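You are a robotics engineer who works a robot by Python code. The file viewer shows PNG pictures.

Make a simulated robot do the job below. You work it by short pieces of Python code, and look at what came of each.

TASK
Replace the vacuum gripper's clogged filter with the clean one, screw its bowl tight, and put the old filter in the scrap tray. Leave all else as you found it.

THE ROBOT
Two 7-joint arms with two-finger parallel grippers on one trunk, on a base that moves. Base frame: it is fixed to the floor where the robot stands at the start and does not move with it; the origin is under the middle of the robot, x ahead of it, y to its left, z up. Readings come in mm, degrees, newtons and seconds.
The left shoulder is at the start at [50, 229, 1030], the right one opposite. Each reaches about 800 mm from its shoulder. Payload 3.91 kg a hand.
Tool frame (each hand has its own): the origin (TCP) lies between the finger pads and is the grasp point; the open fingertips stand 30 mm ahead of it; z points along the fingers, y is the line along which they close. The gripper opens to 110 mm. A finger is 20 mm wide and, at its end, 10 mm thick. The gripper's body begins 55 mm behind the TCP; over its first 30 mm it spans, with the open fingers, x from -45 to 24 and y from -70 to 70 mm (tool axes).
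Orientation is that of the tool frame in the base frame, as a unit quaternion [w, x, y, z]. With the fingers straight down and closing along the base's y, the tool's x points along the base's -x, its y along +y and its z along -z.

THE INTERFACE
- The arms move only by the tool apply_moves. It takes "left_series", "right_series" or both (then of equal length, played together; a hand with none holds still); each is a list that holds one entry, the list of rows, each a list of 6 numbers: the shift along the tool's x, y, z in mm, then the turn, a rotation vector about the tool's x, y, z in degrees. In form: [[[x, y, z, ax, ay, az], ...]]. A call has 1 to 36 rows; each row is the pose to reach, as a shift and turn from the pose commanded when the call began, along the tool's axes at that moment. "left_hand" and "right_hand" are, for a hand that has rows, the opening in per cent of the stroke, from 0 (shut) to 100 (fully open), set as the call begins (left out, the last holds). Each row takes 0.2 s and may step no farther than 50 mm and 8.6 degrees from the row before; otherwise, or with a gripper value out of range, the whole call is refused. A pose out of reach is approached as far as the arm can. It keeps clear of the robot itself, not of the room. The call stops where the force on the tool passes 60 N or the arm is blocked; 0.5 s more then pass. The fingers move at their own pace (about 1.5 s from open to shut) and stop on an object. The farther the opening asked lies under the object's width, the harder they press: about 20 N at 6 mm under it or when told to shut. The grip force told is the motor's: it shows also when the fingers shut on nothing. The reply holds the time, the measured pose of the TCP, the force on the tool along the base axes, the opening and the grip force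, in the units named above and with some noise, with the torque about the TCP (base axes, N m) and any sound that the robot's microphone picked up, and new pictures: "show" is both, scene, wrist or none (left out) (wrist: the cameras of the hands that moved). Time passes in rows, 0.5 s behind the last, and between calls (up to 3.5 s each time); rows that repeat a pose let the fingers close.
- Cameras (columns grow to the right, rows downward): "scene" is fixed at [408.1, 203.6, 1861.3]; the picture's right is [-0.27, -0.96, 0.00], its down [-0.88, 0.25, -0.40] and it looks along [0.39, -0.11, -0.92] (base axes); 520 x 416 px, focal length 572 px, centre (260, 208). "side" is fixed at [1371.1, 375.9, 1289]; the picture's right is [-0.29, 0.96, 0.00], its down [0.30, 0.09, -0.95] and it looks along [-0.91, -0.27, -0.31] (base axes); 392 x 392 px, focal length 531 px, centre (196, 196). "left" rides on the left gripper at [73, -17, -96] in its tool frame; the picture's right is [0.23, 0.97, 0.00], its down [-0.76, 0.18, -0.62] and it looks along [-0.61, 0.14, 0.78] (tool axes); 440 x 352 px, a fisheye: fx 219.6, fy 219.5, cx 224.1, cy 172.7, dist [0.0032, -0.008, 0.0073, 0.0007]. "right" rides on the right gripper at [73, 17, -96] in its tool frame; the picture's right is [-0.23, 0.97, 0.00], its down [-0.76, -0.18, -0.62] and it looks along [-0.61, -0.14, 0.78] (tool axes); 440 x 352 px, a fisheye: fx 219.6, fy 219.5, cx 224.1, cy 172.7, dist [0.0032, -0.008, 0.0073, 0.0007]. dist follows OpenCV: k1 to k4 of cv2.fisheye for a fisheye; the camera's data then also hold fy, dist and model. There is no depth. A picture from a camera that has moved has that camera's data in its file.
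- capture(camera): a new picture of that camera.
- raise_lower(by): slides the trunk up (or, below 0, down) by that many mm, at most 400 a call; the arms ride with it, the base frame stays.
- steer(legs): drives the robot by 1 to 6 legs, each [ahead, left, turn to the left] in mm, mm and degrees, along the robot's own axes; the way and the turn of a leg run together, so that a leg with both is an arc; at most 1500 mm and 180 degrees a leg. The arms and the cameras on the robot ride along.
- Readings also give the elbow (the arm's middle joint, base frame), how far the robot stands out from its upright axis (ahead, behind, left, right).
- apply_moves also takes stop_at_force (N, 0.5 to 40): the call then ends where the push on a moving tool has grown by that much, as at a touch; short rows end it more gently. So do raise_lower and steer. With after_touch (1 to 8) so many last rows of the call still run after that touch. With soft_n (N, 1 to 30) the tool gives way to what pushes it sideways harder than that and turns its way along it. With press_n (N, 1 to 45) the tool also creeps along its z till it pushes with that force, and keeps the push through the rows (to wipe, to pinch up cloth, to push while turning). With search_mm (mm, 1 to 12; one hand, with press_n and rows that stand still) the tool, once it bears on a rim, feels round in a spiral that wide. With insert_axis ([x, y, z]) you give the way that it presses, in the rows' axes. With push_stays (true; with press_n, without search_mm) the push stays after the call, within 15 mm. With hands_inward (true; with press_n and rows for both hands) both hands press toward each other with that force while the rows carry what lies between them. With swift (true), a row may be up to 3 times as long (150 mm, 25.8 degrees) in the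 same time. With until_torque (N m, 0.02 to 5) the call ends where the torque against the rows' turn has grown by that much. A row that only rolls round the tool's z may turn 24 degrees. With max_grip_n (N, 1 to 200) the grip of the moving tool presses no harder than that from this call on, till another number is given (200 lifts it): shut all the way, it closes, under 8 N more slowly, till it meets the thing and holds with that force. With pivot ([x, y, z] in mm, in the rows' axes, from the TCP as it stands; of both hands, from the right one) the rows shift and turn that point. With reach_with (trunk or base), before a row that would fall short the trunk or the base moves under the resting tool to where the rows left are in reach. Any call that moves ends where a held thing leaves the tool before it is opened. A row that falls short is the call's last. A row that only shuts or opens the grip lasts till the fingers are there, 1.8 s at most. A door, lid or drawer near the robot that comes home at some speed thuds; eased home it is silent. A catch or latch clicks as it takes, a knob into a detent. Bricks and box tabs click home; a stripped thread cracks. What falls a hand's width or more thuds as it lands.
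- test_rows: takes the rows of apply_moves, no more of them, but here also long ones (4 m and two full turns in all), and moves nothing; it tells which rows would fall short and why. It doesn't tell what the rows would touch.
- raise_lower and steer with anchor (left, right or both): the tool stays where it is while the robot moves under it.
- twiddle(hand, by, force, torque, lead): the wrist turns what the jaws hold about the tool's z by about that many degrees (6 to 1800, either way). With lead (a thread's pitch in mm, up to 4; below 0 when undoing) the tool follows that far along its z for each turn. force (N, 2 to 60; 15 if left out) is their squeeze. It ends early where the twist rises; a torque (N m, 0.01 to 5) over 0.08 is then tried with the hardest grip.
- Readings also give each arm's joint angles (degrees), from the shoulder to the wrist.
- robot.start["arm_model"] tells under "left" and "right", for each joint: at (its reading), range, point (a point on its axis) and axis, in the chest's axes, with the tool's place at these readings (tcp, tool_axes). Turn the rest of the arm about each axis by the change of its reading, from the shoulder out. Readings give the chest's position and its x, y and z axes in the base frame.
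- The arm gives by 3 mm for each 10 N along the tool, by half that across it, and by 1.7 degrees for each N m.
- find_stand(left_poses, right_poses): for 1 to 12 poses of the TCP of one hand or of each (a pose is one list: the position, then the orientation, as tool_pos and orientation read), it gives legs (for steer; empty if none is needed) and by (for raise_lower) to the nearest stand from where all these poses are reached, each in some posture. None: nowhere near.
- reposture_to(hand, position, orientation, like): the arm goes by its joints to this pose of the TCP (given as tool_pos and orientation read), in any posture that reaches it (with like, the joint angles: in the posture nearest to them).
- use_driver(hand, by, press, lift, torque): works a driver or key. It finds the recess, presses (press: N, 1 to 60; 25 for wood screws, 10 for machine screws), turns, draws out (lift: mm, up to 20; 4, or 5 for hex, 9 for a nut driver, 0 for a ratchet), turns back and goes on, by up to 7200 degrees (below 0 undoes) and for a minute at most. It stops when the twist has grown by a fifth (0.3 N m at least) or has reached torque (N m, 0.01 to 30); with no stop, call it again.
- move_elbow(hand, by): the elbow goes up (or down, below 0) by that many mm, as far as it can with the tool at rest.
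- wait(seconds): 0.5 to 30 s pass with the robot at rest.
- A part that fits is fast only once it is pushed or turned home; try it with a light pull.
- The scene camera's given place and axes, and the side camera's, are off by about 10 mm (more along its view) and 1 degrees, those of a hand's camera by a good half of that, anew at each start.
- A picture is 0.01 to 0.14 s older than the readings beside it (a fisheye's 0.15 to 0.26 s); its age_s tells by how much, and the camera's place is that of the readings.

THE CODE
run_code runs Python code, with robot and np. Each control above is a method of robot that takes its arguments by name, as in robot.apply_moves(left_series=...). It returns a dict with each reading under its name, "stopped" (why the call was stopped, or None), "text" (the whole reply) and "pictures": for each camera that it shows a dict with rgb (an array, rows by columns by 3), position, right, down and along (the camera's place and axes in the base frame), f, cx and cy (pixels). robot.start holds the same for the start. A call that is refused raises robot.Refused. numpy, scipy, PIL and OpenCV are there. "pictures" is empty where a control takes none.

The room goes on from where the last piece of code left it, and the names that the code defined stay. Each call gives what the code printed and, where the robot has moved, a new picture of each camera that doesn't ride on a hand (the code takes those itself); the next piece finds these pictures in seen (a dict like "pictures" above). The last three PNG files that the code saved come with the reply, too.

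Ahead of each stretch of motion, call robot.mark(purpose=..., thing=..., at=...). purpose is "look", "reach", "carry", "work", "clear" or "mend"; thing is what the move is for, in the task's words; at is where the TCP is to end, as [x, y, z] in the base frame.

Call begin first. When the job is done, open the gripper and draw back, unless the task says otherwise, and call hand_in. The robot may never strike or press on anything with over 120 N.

Request:
begin()

```text
The code runs in /workdir/runs/start0.
time_s: 0.0
left_tool_pos: [363.8, 201.6, 1098.1]
left_orientation: [0.0, 0.001, 1.0, 0.0]
left_wrist_force: [0.1, -0.4, -0.8]
left_moment: [-0.01, -0.01, 0.01]
left_width: 110.0
left_grip_force: 0.0
left_joint angles: [121.4, 46.4, -79.6, 103.7, 121.6, -115.2, 66.6]
left_elbow: [240.2, 438.8, 1153.0]
right_tool_pos: [317.5, -152.0, 1139.4]
right_orientation: [0.0, 0.0, 1.0, 0.0]
right_wrist_force: [-0.1, -0.5, 0.4]
right_moment: [0.02, -0.01, -0.03]
right_width: 110.1
right_grip_force: 0.0
right_joint angles: [128.5, 39.0, -77.5, 103.4, -48.6, 115.2, -102.5]
right_elbow: [244.7, -410.2, 1193.6]
trunk travel left (down, up): [-250.0, 253.0]
robot x, y, heading: [-1.6, -4.2, 0.3]
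stands out: [409.0, 295.0, 506.0, 474.0]
chest position: [-0.5, -1.1, 1030.0]
chest axes: [[1.0, 0.0, 0.0], [0.0, 1.0, 0.0], [0.0, 0.0, 1.0]]
at 0 s; pictures: scene, side
```

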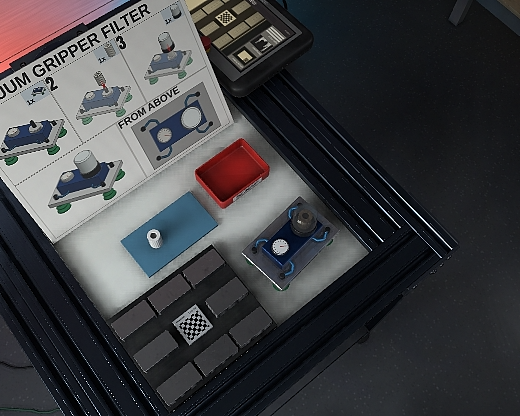

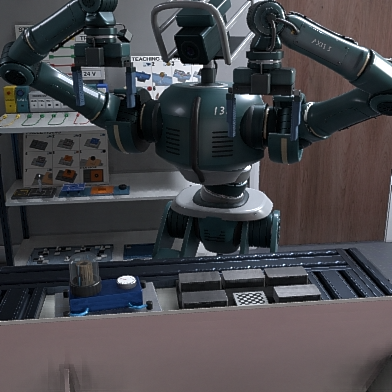

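```python
from PIL import Image
import cv2, json
print(robot.start.keys())
print(robot.start['arm_model'])
P={}
for c in ['scene','side','left','right']:
    r=robot.capture(camera=c)
    p=r['pictures'][c]; P[c]=p
    print(c,{k:v for k,v in p.items() if k!='rgb'})
def save(rgb,name,s=3,box=None):
    im=Image.fromarray(np.asarray(rgb).astype(np.uint8))
    if box: im=im.crop(box)
    im=im.resize((int(im.width*s),int(im.height*s)),Image.BICUBIC); im.save(name)
save(P['scene']['rgb'],'a.png',3)
save(P['left']['rgb'],'b.png',2.5)
save(P['right']['rgb'],'c.png',2.5)
```

```text
dict_keys(['stopped', 'text', 'time_s', 'left_tool_pos', 'left_orientation', 'left_wrist_force', 'left_moment', 'left_width', 'left_grip_force', 'left_joint angles', 'left_elbow', 'right_tool_pos', 'right_orientation', 'right_wrist_force', 'right_moment', 'right_width', 'right_grip_force', 'right_joint angles', 'right_elbow', 'trunk travel left (down, up)', 'robot x, y, heading', 'stands out', 'chest position', 'chest axes', 'pictures', 'arm_model'])
{'left': {'at': [121.4, 46.43, -79.59, 103.72, 121.55, -115.17, 66.6], 'range': [[-66.0, 170.0], [-23.0, 147.0], [-147.0, 147.0], [2.0, 144.0], [-164.0, 164.0], [-115.0, 115.0], [-172.0, 172.0]], 'point': [[50.0, 164.6, 0.0], [50.0, 229.0, 0.0], [104.7, 296.4, 33.4], [242.7, 440.0, 121.9], [291.1, 371.2, 172.2], [364.5, 201.8, 258.9], [364.5, 201.8, 203.9]], 'axis': [[0.0, -1.0, 0.0], [-0.5211, 0.0, 0.8535], [-0.5883, -0.7245, -0.3592], [0.6242, -0.1245, -0.7713], [-0.3599, 0.8304, -0.4253], [-0.9175, -0.3976, 0.0], [0.0, 0.0001, 1.0]], 'slides': [False, False, False, False, False, False, False], 'tcp': [364.5, 201.8, 68.9], 'tool_axes': [[-1.0, -0.0005, 0.0], [-0.0005, 1.0, -0.0001], [0.0, -0.0001, -1.0]]}, 'right': {'at': [128.5, 39.0, -77.49, 103.37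, -48.63, 115.16, -102.5], 'range': [[-66.0, 170.0], [-23.0, 147.0], [-147.0, 147.0], [2.0, 144.0], [-164.0, 164.0], [-115.0, 115.0], [-172.0, 172.0]], 'point': [[50.0, -164.6, 0.0], [50.0, -229.0, 0.0], [106.6, -287.5, 45.0], [245.5, -408.9, 161.0], [277.7, -332.8, 213.8], [317.7, -152.5, 300.5], [317.7, -152.5, 245.5]], 'axis': [[0.0, -1.0, 0.0], [0.6225, 0.0, -0.7826], [0.6082, -0.6293, 0.4838], [-0.7144, -0.1683, 0.6792], [0.196, 0.8837, 0.4251], [-0.9763, 0.2165, -0.0001], [0.0, -0.0001, -1.0]], 'slides': [False, False, False, False, False, False, False], 'tcp': [317.7, -152.6, 110.5], 'tool_axes': [[-1.0, 0.0001, 0.0], [0.0001, 1.0, -0.0001], [0.0, -0.0001, -1.0]]}}
scene {'position': array([ 408.1,  203.6, 1861.3]), 'right': array([-0.2708, -0.9626,  0.    ]), 'down': array([-0.8814,  0.248 , -0.402 ]), 'along': array([ 0.3869, -0.1089, -0.9157]), 'f': 571.5, 'cx': 260.0, 'cy': 208.0, 'age_s': 0.072}
side {'position': array([1371.1,  375.9, 1289. ]), 'right': array([-0.2875,  0.9578,  0.    ]), 'down': array([ 0.2977,  0.0893, -0.9505]), 'along': array([-0.9104, -0.2732, -0.3108]), 'f': 530.7, 'cx': 196.0, 'cy': 196.0, 'age_s': 0.109}
left {'position': array([ 293.3,  184.8, 1196. ]), 'right': array([-2.273e-01,  9.738e-01,  3.000e-04]), 'down': array([0.761 , 0.1775, 0.624 ]), 'along': array([ 0.6076,  0.1421, -0.7815]), 'f': 219.6, 'cx': 224.1, 'cy': 172.7, 'fy': 219.5, 'dist': array([ 0.0032, -0.008 ,  0.0073,  0.0007]), 'model': 'fisheye', 'age_s': 0.201}
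right {'position': array([ 244.2, -134.2, 1236.3]), 'right': array([0.2279, 0.9737, 0.0014]), 'down': array([ 0.7611, -0.179 ,  0.6234]), 'along': array([ 0.6073, -0.141 , -0.7818]), 'f': 219.6, 'cx': 224.1, 'cy': 172.7, 'fy': 219.5, 'dist': array([ 0.0032, -0.008 ,  0.0073,  0.0007]), 'model': 'fisheye', 'age_s': 0.202}
at 0 s; pictures: a.png, b.png, c.png
```

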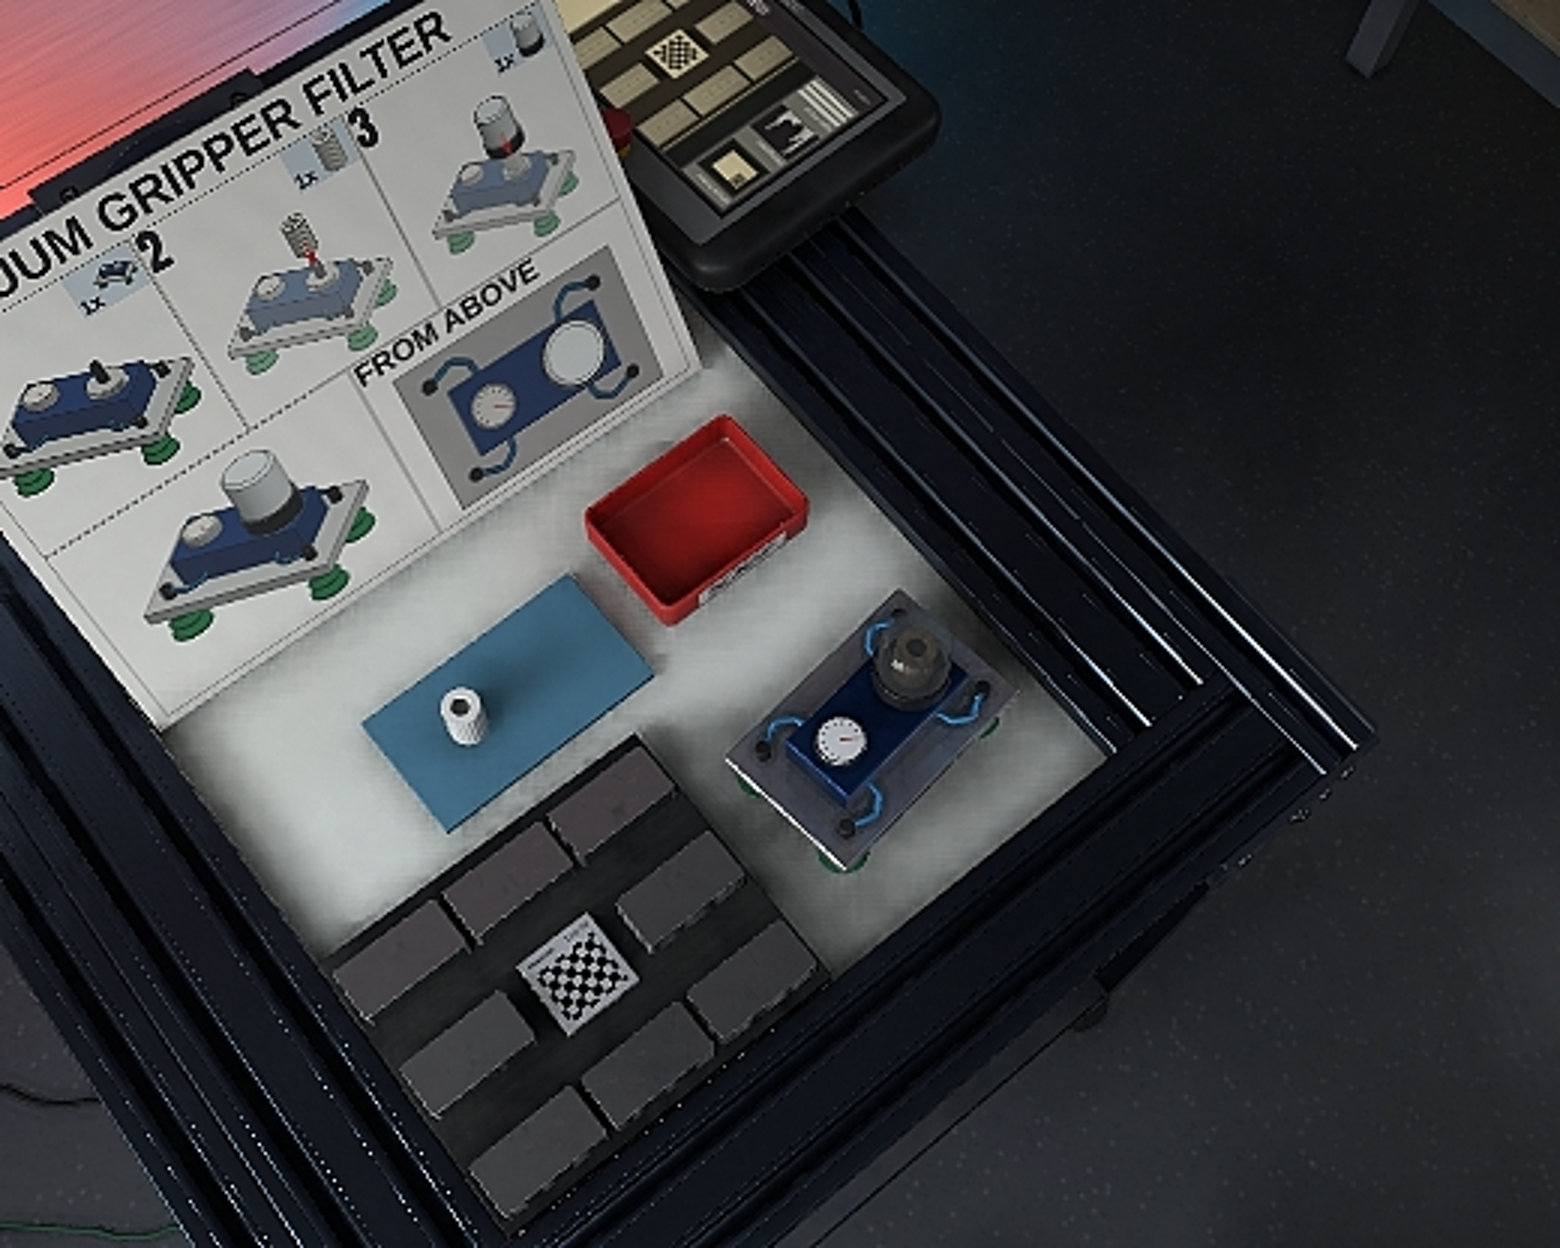

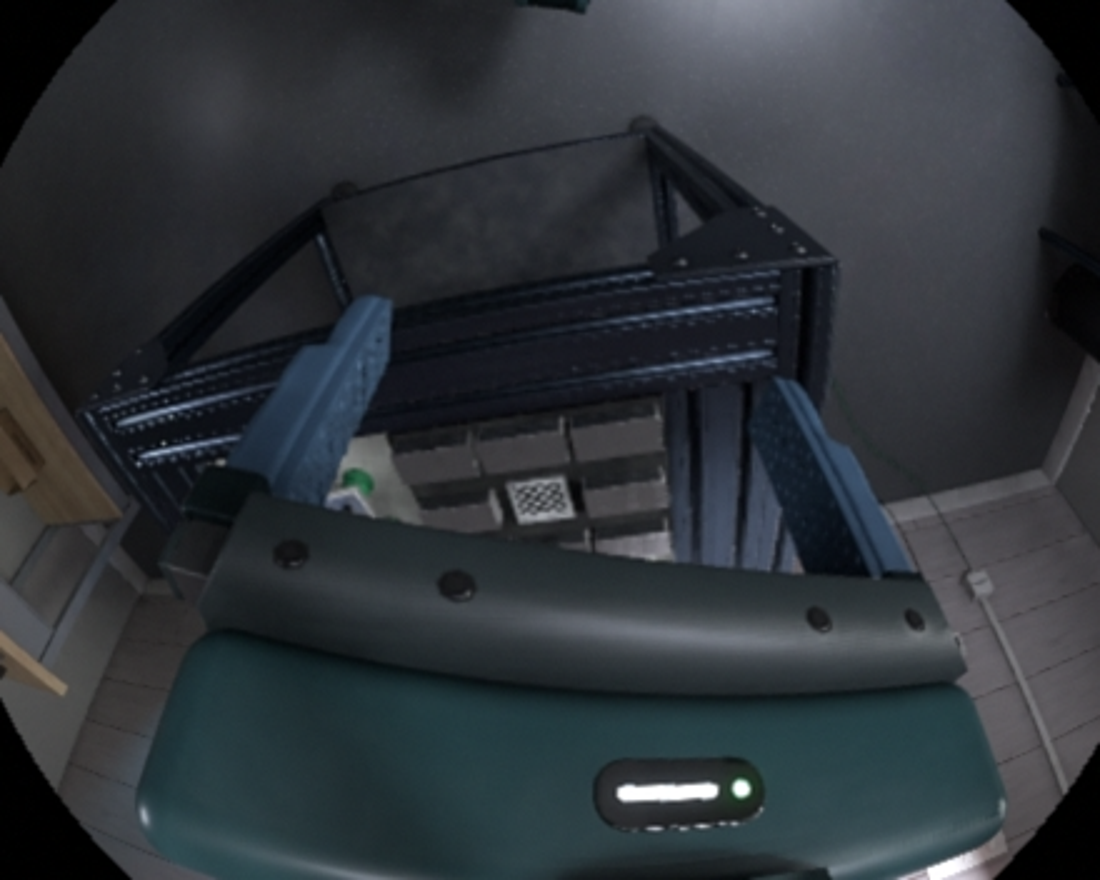

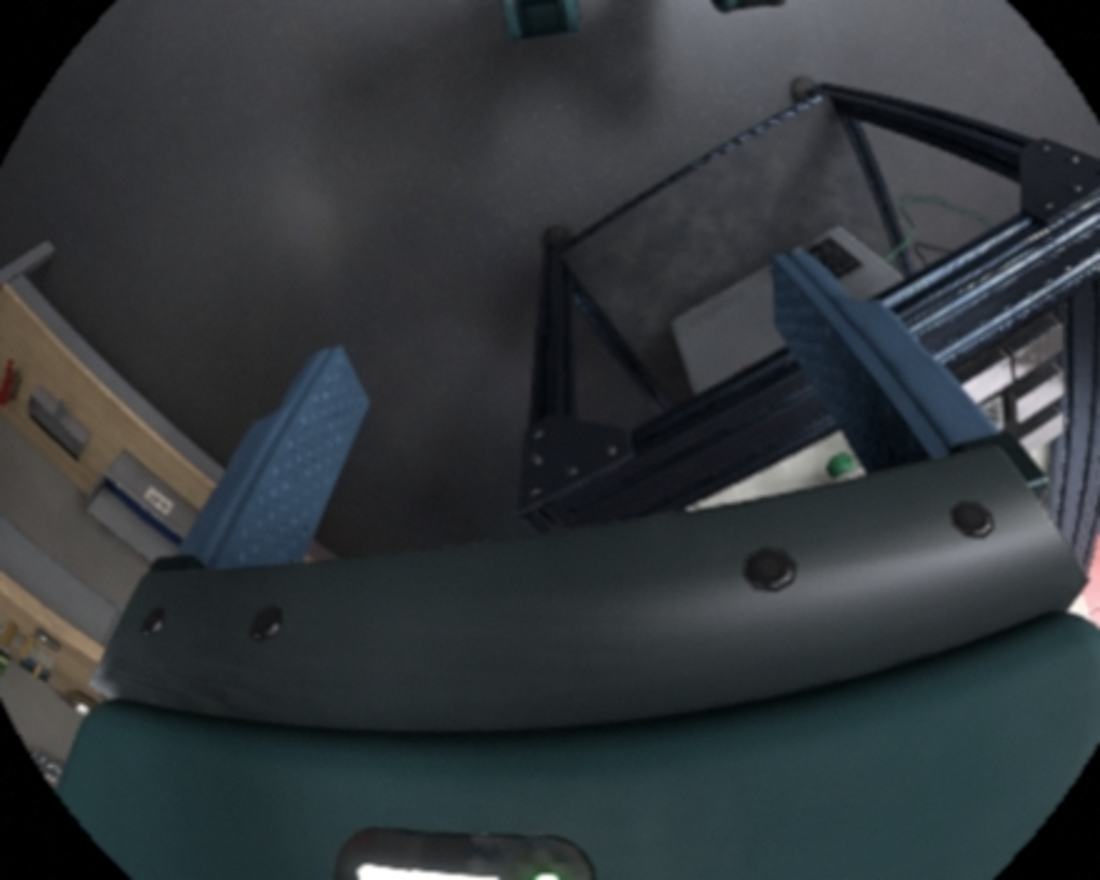

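```python
def avg(c,n=8):
    L=[robot.capture(camera=c)['pictures'][c] for i in range(n)]
    p=dict(L[-1]); p['rgb']=np.mean([l['rgb'].astype(float) for l in L],0)
    return p
S=avg('scene'); D=avg('side')
def gam(rgb,g=0.7): return 255*(np.asarray(rgb)/255.)**g
save(gam(S['rgb']),'a.png',10,(235,185,350,300))
save(gam(D['rgb']),'b.png',9,(45,240,175,330))
save(gam(S['rgb']),'c.png',6,(0,0,240,240))
```

```text
at 0 s; pictures: a.png, b.png, c.png
```

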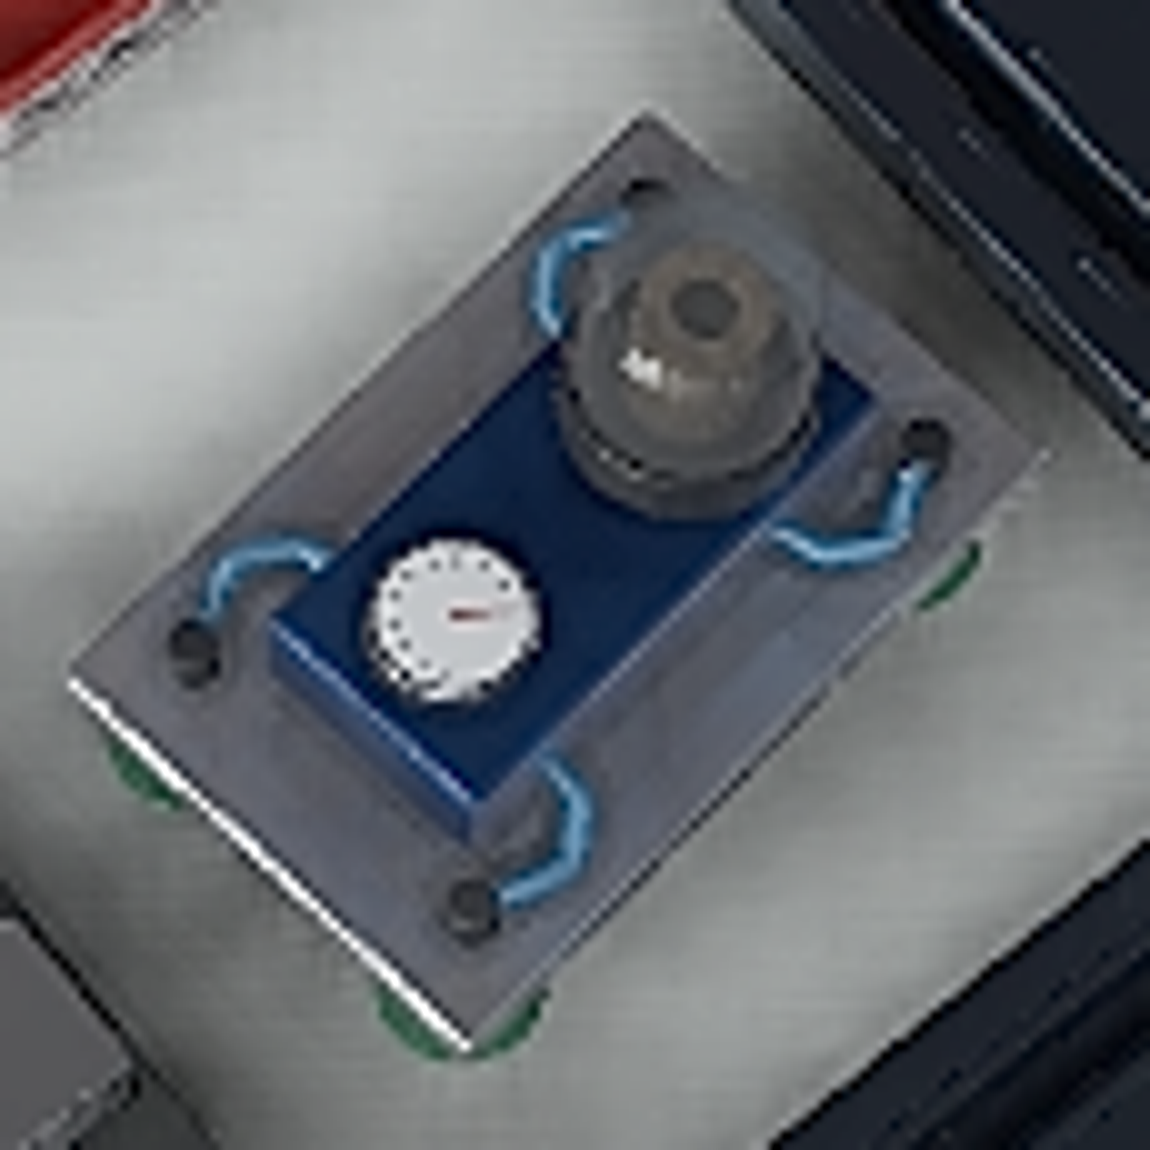

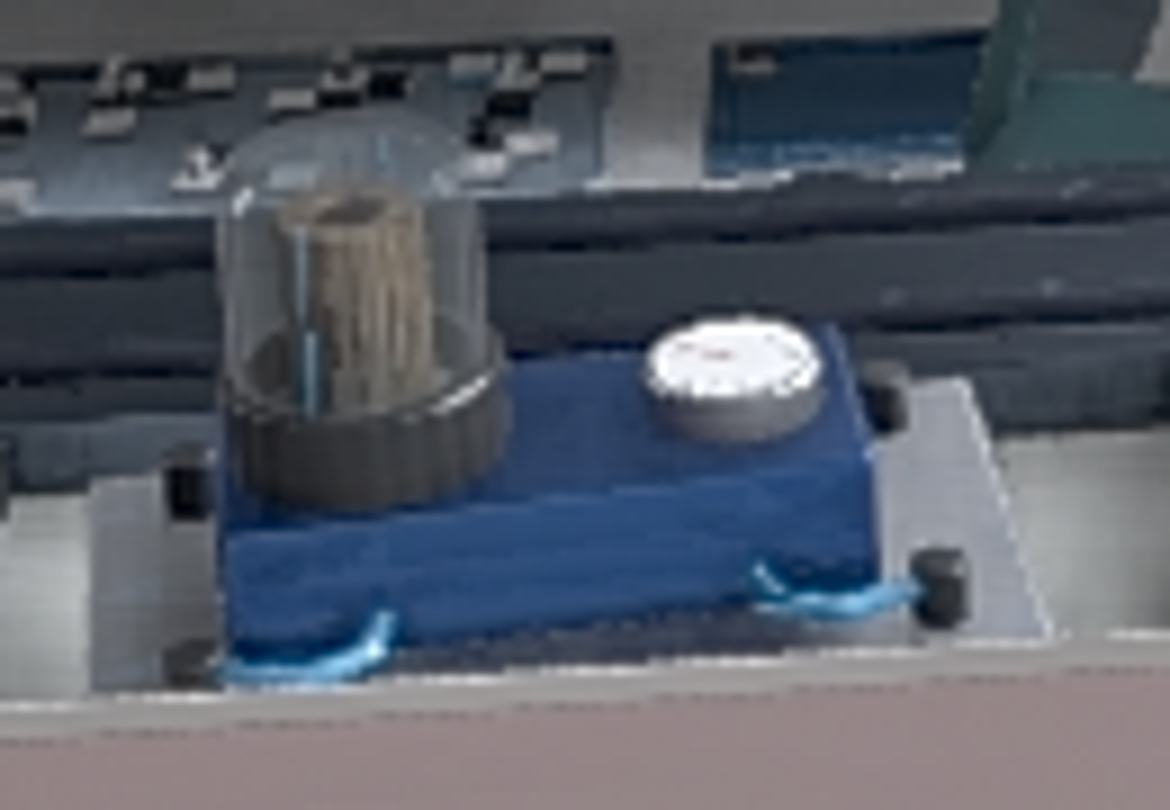

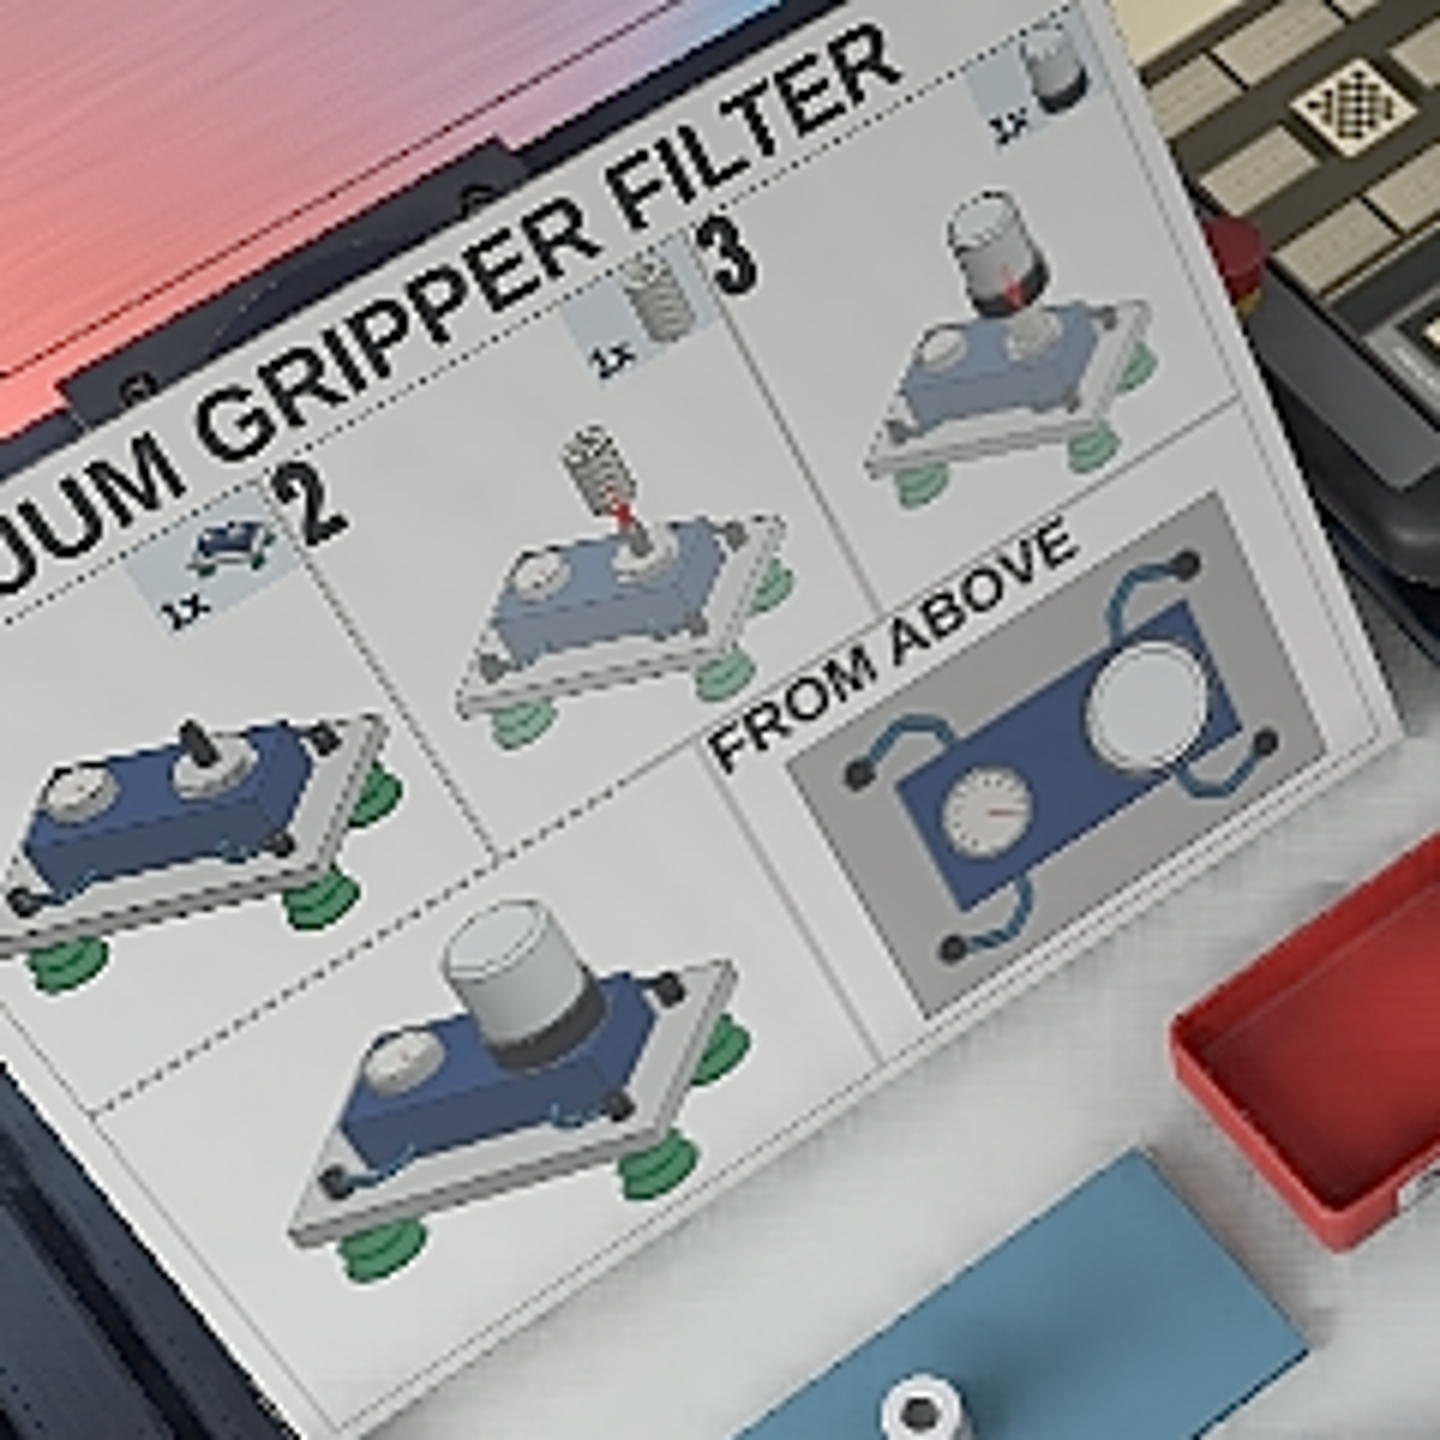

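```python
from scipy.spatial.transform import Rotation as Rot
from scipy.optimize import least_squares
def ray(p,u,v):
    if p.get('model')=='fisheye':
        x=(u-p['cx'])/p['f']; y=(v-p['cy'])/p['fy']; rd=np.hypot(x,y); k=p['dist']; th=rd
        for i in range(20):
            th=rd/(1+k[0]*th**2+k[1]*th**4+k[2]*th**6+k[3]*th**8)
        s=np.sin(th)/max(rd,1e-9)
        d=x*s*p['right']+y*s*p['down']+np.cos(th)*p['along']
    else:
        d=(u-p['cx'])/p['f']*p['right']+(v-p['cy'])/p['f']*p['down']+p['along']
    return np.array(p['position'],float),d/np.linalg.norm(d)
def proj(p,X):
    X=np.atleast_2d(X)-p['position']; x=X@p['right']; y=X@p['down']; z=X@p['along']
    if p.get('model')=='fisheye':
        r=np.hypot(x,y); th=np.arctan2(r,z); k=p['dist']
        td=th*(1+k[0]*th**2+k[1]*th**4+k[2]*th**6+k[3]*th**8)
        return np.stack([p['cx']+p['f']*td*x/r,p['cy']+p['fy']*td*y/r],1)
    return np.stack([p['cx']+p['f']*x/z,p['cy']+p['f']*y/z],1)
def tri(*rays):
    A=np.zeros((3,3)); b=np.zeros(3)
    for o,d in rays:
        M=np.eye(3)-np.outer(d,d); A+=M; b+=M@o
    X=np.linalg.solve(A,b)
    return X.round(1),[round(float(np.linalg.norm(np.cross(X-o,d))),1) for o,d in rays]
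def onz(p,u,v,z):
    o,d=ray(p,u,v); return (o+d*(z-o[2])/d[2]).round(1)
sa=lambda u,v:(235+u/10,185+v/10); sb=lambda u,v:(45+u/9,240+v/9)
for n,a,b in [('gauge',(455,620),(733,360)),('filter',(705,307),(350,212)),('blk far hi',(275,618),(868,455)),('blk near hi',(477,803),(835,325)),('plate near hi',(470,1045),(968,378)),('plate near lo',(1045,452),(92,480)),('fit far hi',(193,640),(940,560)),('fit near hi',(470,903),(882,372)),('fit near lo',(925,438),(190,462))]:
    print(n,tri(ray(S,*sa(*a)),ray(D,*sb(*b))))
save(gam(S['rgb']),'a.png',8,(110,130,280,290))
save(gam(D['rgb']),'b.png',4)
```

```text
gauge (array([723. ,  76.2, 926.8]), [2.1, 2.1])
filter (array([754.2,  24.4, 960.7]), [1.1, 1.1])
blk far hi (array([734.4, 105. , 919.6]), [2.6, 2.6])
blk near hi (array([692.4,  81.2, 919.2]), [2.0, 2.0])
plate near hi (array([658.2,  91.6, 893.8]), [2.2, 2.2])
plate near lo (array([735.8, -39.5, 893.5]), [0.9, 0.9])
fit far hi (array([739.2, 118.8, 905.5]), [2.5, 2.5])
fit near hi (array([679.9,  85. , 904.6]), [2.8, 2.8])
fit near lo (array([741. , -17.1, 903.1]), [0.8, 0.8])
at 0 s; pictures: a.png, b.png
```

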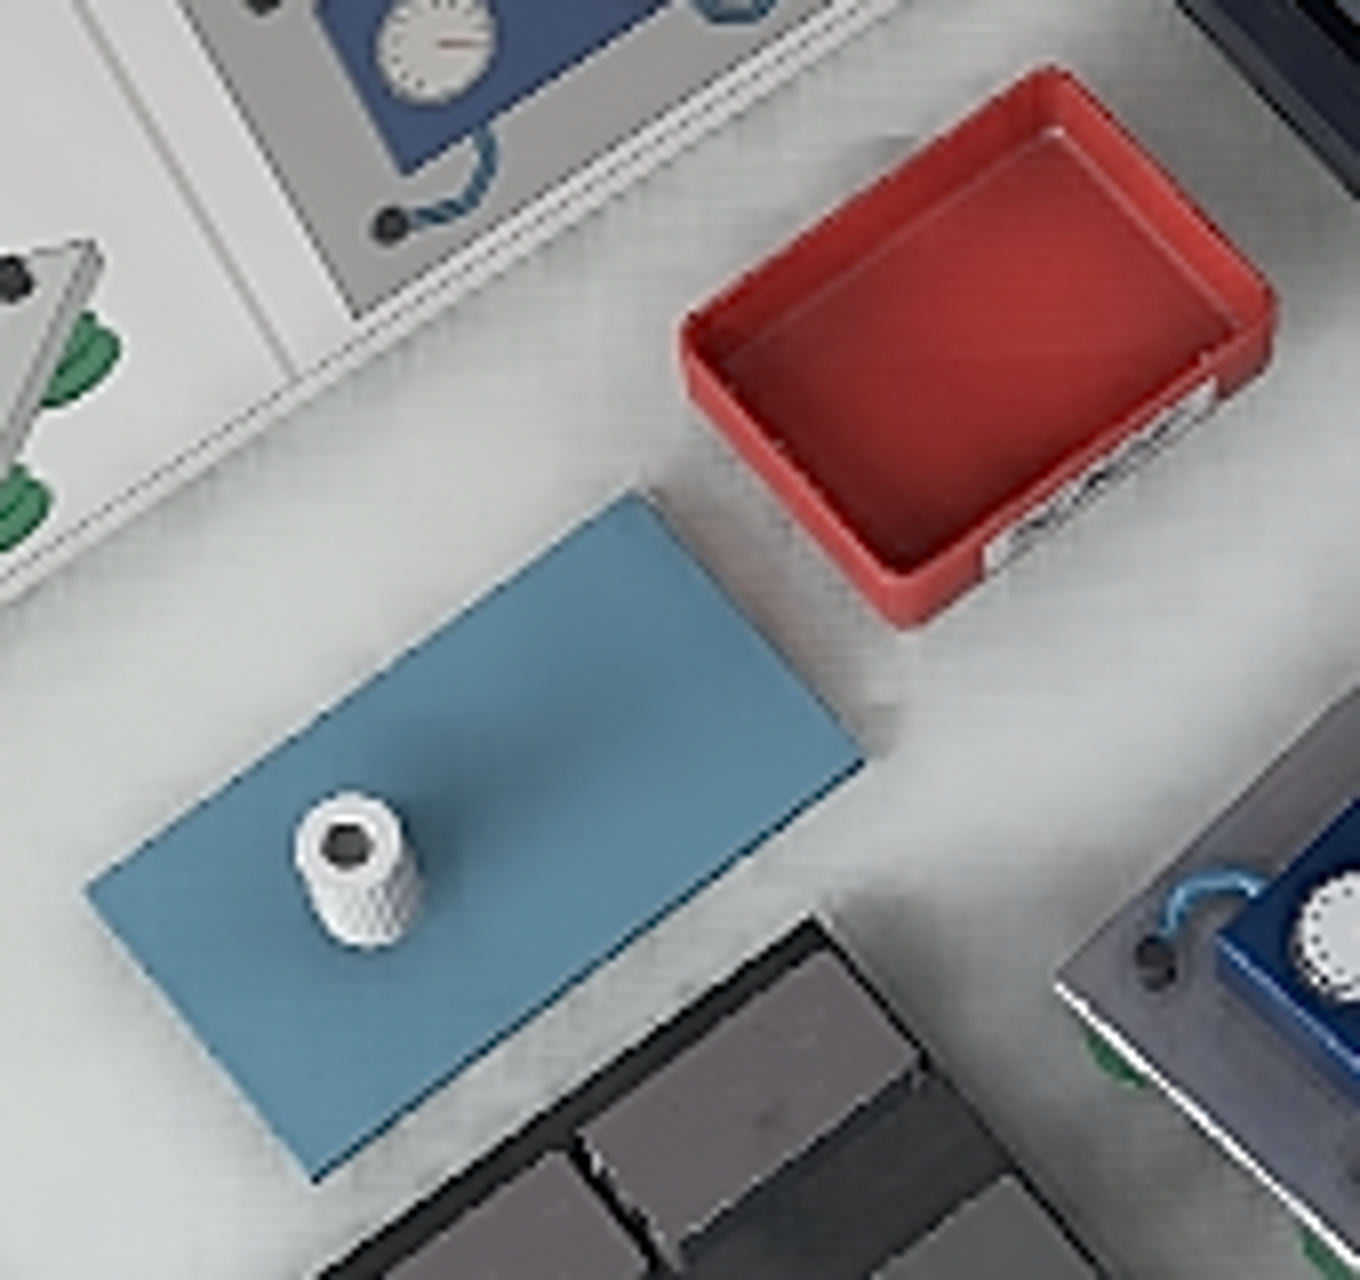

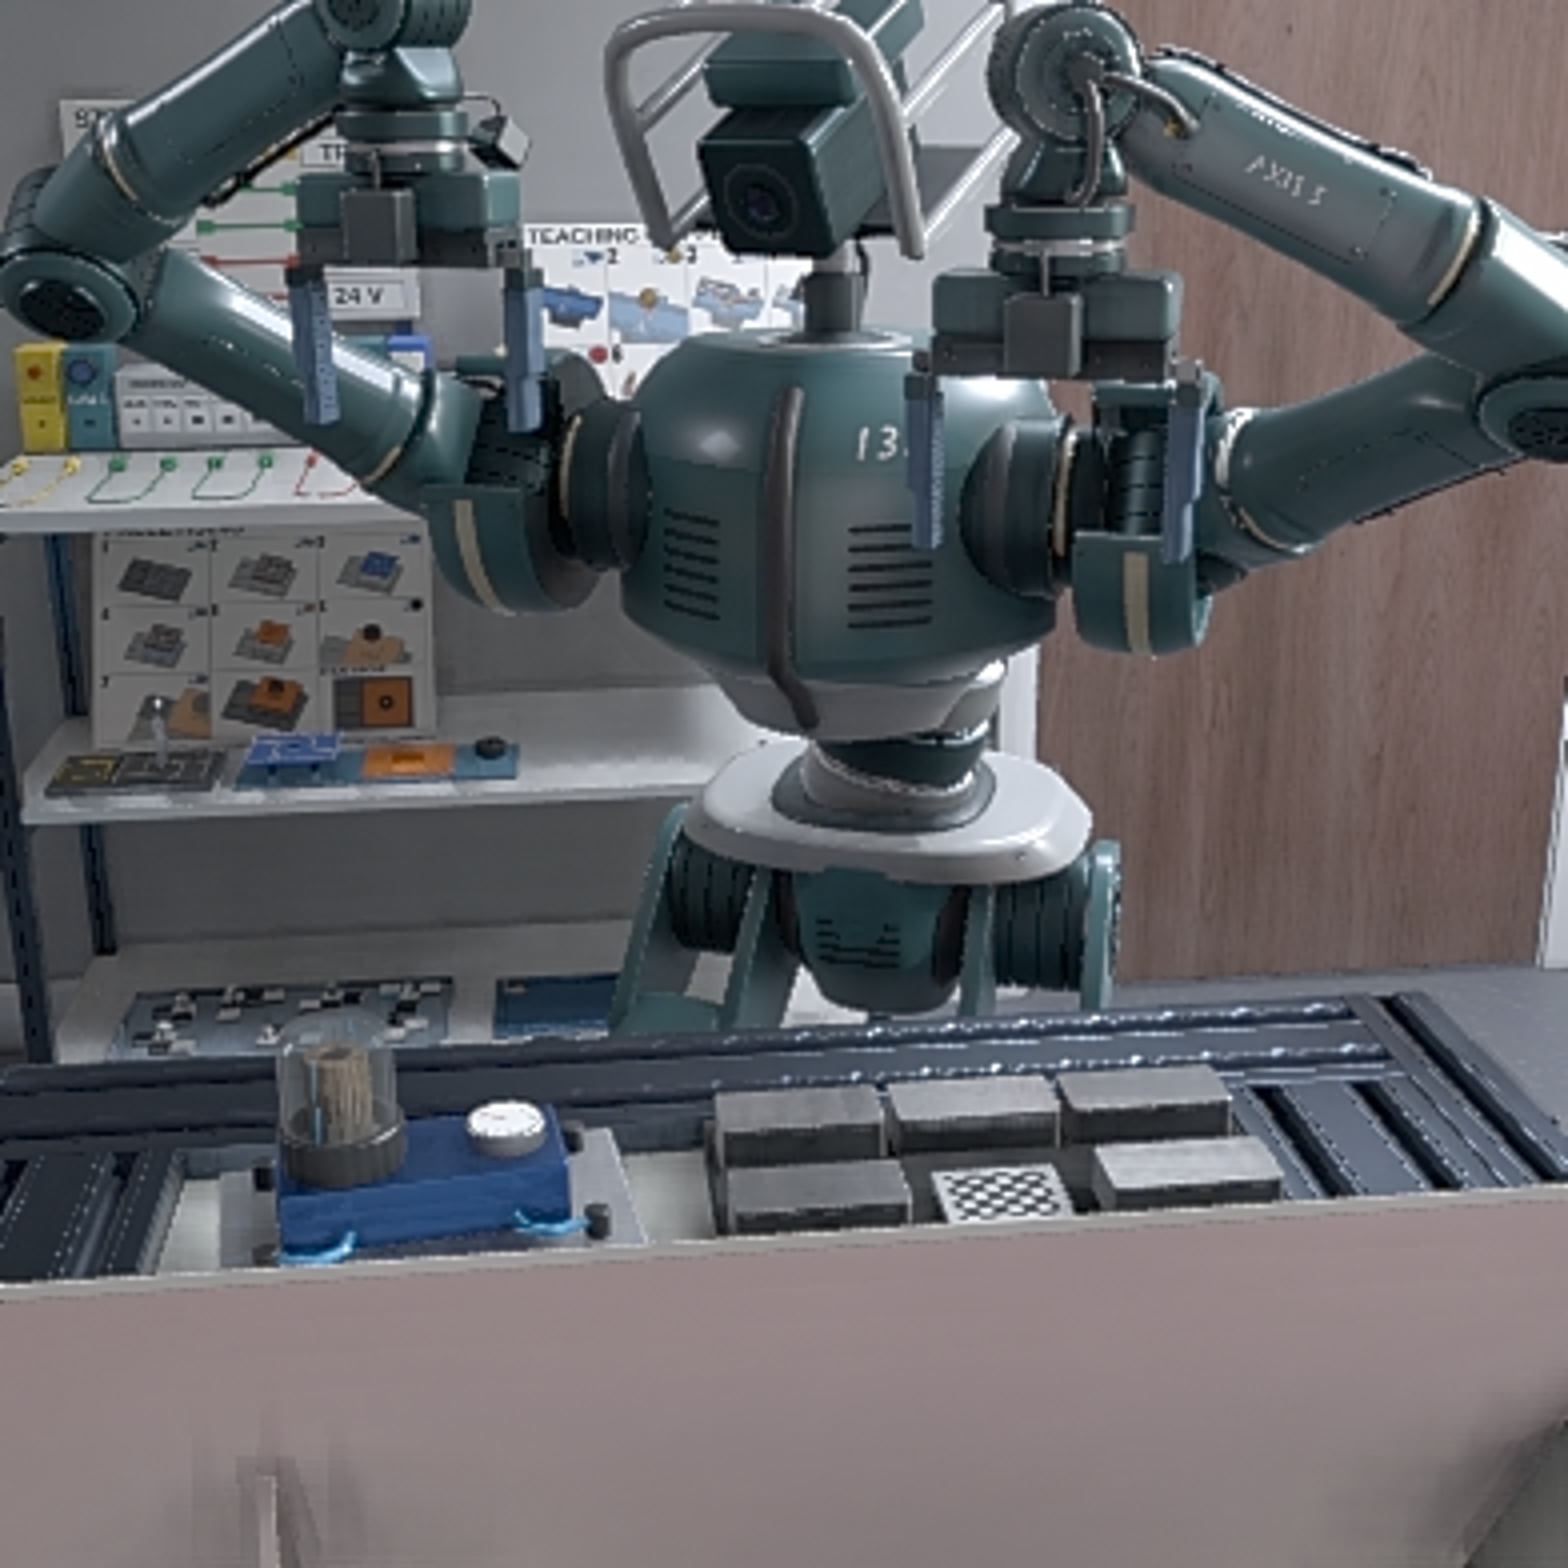

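```python
sc=lambda u,v:(110+u/8,130+v/8)
for z in (860,870):
    print('z',z)
    for n,a in [('mat1',(87,890)),('mat2',(635,487)),('mat3',(865,757)),('mat4',(315,1180))]: print(n,onz(S,*sc(*a),z))
    print('filter top',onz(S,*sc(347,845),z+40),'filter bot',onz(S,*sc(372,897),z))
    for n,a in [('t1',(680,330)),('t2',(1050,60)),('t3',(1285,295)),('t4',(900,578))]: print(n,onz(S,*sc(*a),z+30))
    for n,a in [('corner R',(1378,735)),('corner L',(510,1245)),('board L',(165,730)),('board R',(703,372)),('inner R',(1110,755))]: print(n,onz(S,a[0]/3,a[1]/3,z))
print('checker',tri(ray(S,578/3,975/3),ray(D,1003/4,1195/4)))
print('brick',tri(ray(S,780/3,920/3),ray(D,715/4,1092/4)))
print('board top',tri(ray(S,500/3,0),ray(D,0,1290/4)))
# bowl sizes
d=np.linalg.norm(np.array([754,24,950])-D['position']); dz=(np.array([754,24,950])-D['position'])@D['along']
print(dz, 'bowl dia',(487-222)/9*dz/530.7,'collar',(508-220)/9*dz/530.7,'filter',(432-280)/9*dz/530.7)
for z in (915,920,935,940,960,970,975,980): print(z,((proj(D,[754,24.4,z])-[45,240])*9).round(),((proj(S,[754,24.4,z])-[235,185])*10).round())
```

```text
z 860
mat1 [836.2 352.7 860. ]
mat2 [903.2 206.5 860. ]
mat3 [819.6 170.  860. ]
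mat4 [752.9 315.3 860. ]
filter top [814.  288.6 900. ] filter bot [816.5 289.1 860. ]
t1 [925.9 186.8 890. ]
t2 [973.9  82.6 890. ]
t3 [895.8  45.2 890. ]
t4 [848.7 152.2 890. ]
corner R [ 658.4 -252.1  860. ]
corner L [512.2 328.6 860. ]
board L [865.4 471.6 860. ]
board R [1026.    84.2  860. ]
inner R [691.  -87.6 860. ]
z 870
mat1 [832.  351.2 870. ]
mat2 [898.2 206.5 870. ]
mat3 [815.5 170.3 870. ]
mat4 [749.4 314.2 870. ]
filter top [809.7 287.7 910. ] filter bot [812.5 288.2 870. ]
t1 [920.6 187.  900. ]
t2 [968.1  83.8 900. ]
t3 [890.8  46.8 900. ]
t4 [844.2 152.7 900. ]
corner R [ 655.9 -247.6  870. ]
corner L [511.1 327.4 870. ]
board L [860.8 468.9 870. ]
board R [1019.8   85.4  870. ]
inner R [688.2 -84.7 870. ]
checker (array([643.2, 252.2, 881.5]), [5.8, 5.8])
brick (array([637.7, 133.4, 905.4]), [6.3, 6.3])
board top (array([1131.7,  169.4, 1114.7]), [7.7, 7.7])
763.30812 bowl dia 42.35007260850448 collar 46.02573928773318 filter 24.29136240185918
915 [[376. 470.]] [[692. 404.]]
920 [[374. 443.]] [[694. 394.]]
935 [[368. 359.]] [[700. 362.]]
940 [[366. 331.]] [[702. 351.]]
960 [[358. 217.]] [[710. 306.]]
970 [[354. 160.]] [[715. 283.]]
975 [[352. 131.]] [[717. 271.]]
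980 [[350. 102.]] [[719. 260.]]
at 0 s; pictures: none, as the robot has not moved
```

```python
AM=robot.start['arm_model']
def fk(h,q):
    m=AM[h]; T=np.eye(4); pts=[]
    for i in range(7):
        a=np.array(m['axis'][i]); a/=np.linalg.norm(a); p=np.array(m['point'][i])
        pts.append(T[:3,:3]@p+T[:3,3])
        R=Rot.from_rotvec(a*np.radians(q[i]-m['at'][i])).as_matrix()
        Ti=np.eye(4); Ti[:3,:3]=R; Ti[:3,3]=p-R@p; T=T@Ti
    return T[:3,:3]@np.array(m['tcp'])+T[:3,3], T[:3,:3]@np.array(m['tool_axes']).T, pts
def Rz(a): return Rot.from_euler('z',a,degrees=True).as_matrix()
def ik(h,pos,R,stand,q0=None):
    x,y,hd,z=stand; C=Rz(hd); pc=C.T@(np.array(pos)-[x,y,z]); Rc=C.T@R
    m=AM[h]; q0=np.array(m['at'] if q0 is None else q0,float); lo,hi=np.array(m['range']).T
    def f(q):
        p,Rm,_=fk(h,q); return np.r_[p-pc,300*Rot.from_matrix(Rm@Rc.T).as_rotvec(),0.01*(q-q0)]
    s=least_squares(f,np.clip(q0,lo+1,hi-1),bounds=(lo,hi))
    return s.x.round(0),round(float(np.linalg.norm(s.fun[:6])),1),(C@fk(h,s.x)[2][3]+[x,y,z]).round()
def ori(yaw,tilt=0):
    # tool x points (horizontally) along yaw; tilt>0 swings the fingers toward -x (hand leans to the camera's side)
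    x=np.array([np.cos(np.radians(yaw)),np.sin(np.radians(yaw)),0]); z=np.array([0,0,-1.]); y=np.cross(z,x)
    return np.stack([x,y,z],1)@Rot.from_euler('y',-tilt,degrees=True).as_matrix()
def quat(R): q=Rot.from_matrix(R).as_quat(); return [float(q[3]),float(q[0]),float(q[1]),float(q[2])]
def mat(q): return Rot.from_quat([q[1],q[2],q[3],q[0]]).as_matrix()
pl=[onz(S,*sa(*a),893.5) for a in [(70,680),(470,1045),(1045,452),(648,112)]]
print(pl,[np.linalg.norm(pl[i]-pl[i-1]).round(1) for i in range(4)])
u=(pl[2]-pl[1]+pl[3]-pl[0]); u/=np.linalg.norm(u); print(u,np.degrees(np.arctan2(-u[1],-u[0])))
Rh=ori(120.6,35); print(Rh.round(2))
tip=(pl[0]+pl[1])/2+u*14+[0,0,-8]; hold=tip-30*Rh[:,2]; print(hold)
Lp=[(hold,Rh),([754,24,970],ori(150)),([754,24,1030],ori(150)),([900,120,915],ori(170)),([814,288,905],ori(150))]
Rp=[([754,24,965],ori(200)),([754,24,1030],ori(200)),([700,-150,1040],ori(200))]
r=robot.find_stand(left_poses=[list(map(float,p))+quat(R) for p,R in Lp],right_poses=[list(map(float,p))+quat(R) for p,R in Rp]); print(r)
for st in [(200,30,0,1130),(220,60,10,1130),(240,40,0,1130),(230,30,5,1160)]:
    print(st)
    for p,R in Lp: print(' L',ik('left',p,R,st))
    for p,R in Rp: print(' R',ik('right',p,R,st))
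```

```text
[array([741.2, 143.3, 893.5]), array([657.5,  93.6, 893.5]), array([735.4, -38.7, 893.5]), array([820. ,  10.5, 893.5])] [np.float64(154.4), np.float64(97.3), np.float64(153.5), np.float64(97.9)]
[ 0.50884965 -0.86085541  0.        ] 120.5872358894351
[[-0.42  0.86  0.29]
 [ 0.71  0.51 -0.49]
 [-0.57  0.   -0.82]]
[697.71467027 121.20906463 910.07456133]
{'stopped': None, 'text': 'legs: None\nby: None', 'legs': None, 'by': None, 'pictures': {}}
(200, 30, 0, 1130)
 L (array([ 83.,  45., -93., 106.,  82., -49.,   2.]), 0.0, array([ 480.,  466., 1101.]))
 L (array([ 96.,   3., -96.,  56.,  98., -89.,  23.]), 0.0, array([ 559.,  253., 1162.]))
 L (array([102.,   1., -93.,  53., 101., -95.,  22.]), 0.0, array([ 554.,  247., 1192.]))
 L (array([ 87.,  -8., -85.,   8.,  84., -84.,   6.]), 45.6, array([ 554.,  194., 1118.]))
 L (array([ 90.,  28., -98.,  52.,  95., -84.,  -7.]), 0.0, array([ 532.,  388., 1127.]))
 R (array([  98.,    5.,  -99.,   59.,  -79.,   87., -147.]), 0.0, array([ 558., -204., 1169.]))
 R (array([ 103.,    4.,  -97.,   56.,  -76.,   93., -148.]), 0.0, array([ 553., -198., 1200.]))
 R (array([ 105.,   37.,  -94.,   89.,  -78.,   96., -148.]), 0.0, array([ 500., -372., 1196.]))
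(220, 60, 10, 1130)
 L (array([ 83.,  28., -93.,  99.,  81., -50.,   3.]), 0.0, array([ 484.,  469., 1094.]))
 L (array([ 96., -19., -97.,  37., 101., -89.,  16.]), 0.0, array([ 531.,  226., 1159.]))
 L (array([102., -21., -94.,  32., 103., -95.,  13.]), 0.0, array([ 524.,  215., 1189.]))
 L (array([ 87., -21., -88.,   8.,  86., -81.,   8.]), 69.4, array([ 530.,  216., 1118.]))
 L (array([ 90.,   9., -99.,  41.,  96., -84.,  -9.]), 0.0, array([ 529.,  378., 1124.]))
 R (array([  99.,   29.,  -99.,   84.,  -82.,   87., -136.]), 0.0, array([ 606., -237., 1170.]))
 R (array([ 104.,   28.,  -95.,   81.,  -78.,   93., -137.]), 0.0, array([ 602., -234., 1198.]))
 R (array([ 107.,   60.,  -93.,  105.,  -79.,   99., -144.]), 0.0, array([ 516., -383., 1180.]))
(240, 40, 0, 1130)
 L (array([ 84.,  47., -95., 115.,  75., -49.,  12.]), 0.0, array([ 513.,  484., 1104.]))
 L (array([ 97.,   6., -95.,  69.,  98., -89.,  33.]), 0.0, array([ 598.,  281., 1165.]))
 L (array([102.,   5., -92.,  66., 101., -94.,  31.]), 0.0, array([ 594.,  277., 1195.]))
 L (array([ 88., -10., -94.,   8.,  93., -86.,   8.]), 14.5, array([ 592.,  195., 1118.]))
 L (array([ 91.,  36., -98.,  69.,  93., -83.,   3.]), 0.0, array([ 553.,  434., 1130.]))
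 R (array([  99.,   11.,  -98.,   74.,  -80.,   86., -138.]), 0.0, array([ 595., -230., 1173.]))
 R (array([ 104.,   11.,  -95.,   72.,  -76.,   92., -140.]), 0.0, array([ 589., -227., 1204.]))
 R (array([ 106.,   44.,  -92.,  100.,  -77.,   96., -143.]), 0.0, array([ 520., -388., 1193.]))
(230, 30, 5, 1160)
 L (array([ 81.,  40., -96., 107.,  77., -46.,   4.]), 0.0, array([ 489.,  468., 1117.]))
 L (array([ 94.,  -2., -97.,  60.,  97., -86.,  26.]), 0.0, array([ 570.,  261., 1179.]))
 L (array([ 99.,  -2., -94.,  58., 100., -91.,  25.]), 0.0, array([ 567.,  259., 1209.]))
 L (array([ 85., -14., -90.,   8.,  88., -81.,   6.]), 39.7, array([ 562.,  195., 1133.]))
 L (array([ 87.,  25., -99.,  55.,  94., -80.,  -4.]), 0.0, array([ 539.,  398., 1144.]))
 R (array([  96.,   16., -100.,   77.,  -82.,   83., -136.]), 0.0, array([ 606., -236., 1188.]))
 R (array([ 102.,   16.,  -97.,   75.,  -78.,   90., -137.]), 0.0, array([ 602., -235., 1218.]))
 R (array([ 104.,   49.,  -95.,  104.,  -80.,   93., -141.]), 0.0, array([ 530., -397., 1209.]))
at 0 s; pictures: scene, side
```

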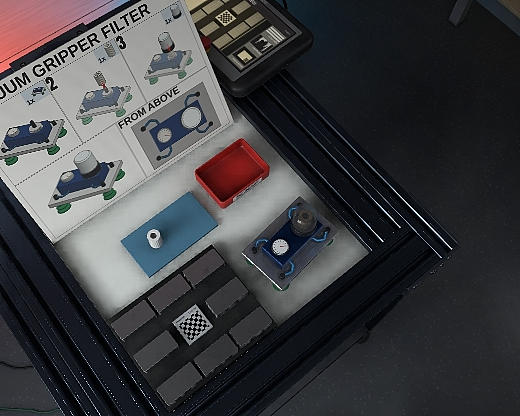

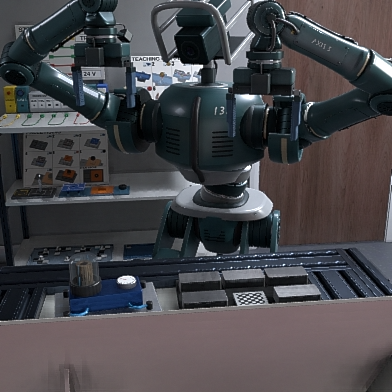

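```python
def PL(L): return [list(map(float,p))+quat(R) for p,R in L]
print(robot.find_stand(left_poses=PL([Lp[0],Lp[1],Lp[2],Lp[4]]),right_poses=PL(Rp))['text'])
for t in (15,30,40):
    Lp[3]=([890,120,915],ori(170,t))
    print(t,robot.find_stand(left_poses=PL(Lp),right_poses=PL(Rp))['text'])
for x in (700,800,850,900,950):
    print(x,robot.find_stand(left_poses=PL([([x,120,930],ori(180))]))['text'])
L0=avg('left',4); R0=avg('right',4)
save(gam(L0['rgb'],.55),'a.png',3); save(gam(R0['rgb'],.55),'b.png',3)
```

```text
legs: None
by: None
15 legs: None
by: None
30 legs: None
by: None
40 legs: None
by: None
700 legs: [[150.0, 0.0, 0.0], [0.0, 0.0, -15.0]]
by: 0.0
800 legs: [[225.0, -150.0, 0.0], [0.0, 0.0, -15.0]]
by: 0.0
850 legs: [[225.0, -150.0, 0.0], [0.0, 0.0, -30.0]]
by: 0.0
900 legs: [[225.0, -150.0, 0.0], [0.0, 0.0, -60.0]]
by: 100.0
950 legs: [[900.0, -525.0, 0.0]]
by: 0.0
at 0 s; pictures: scene, side, a.png, b.png
```

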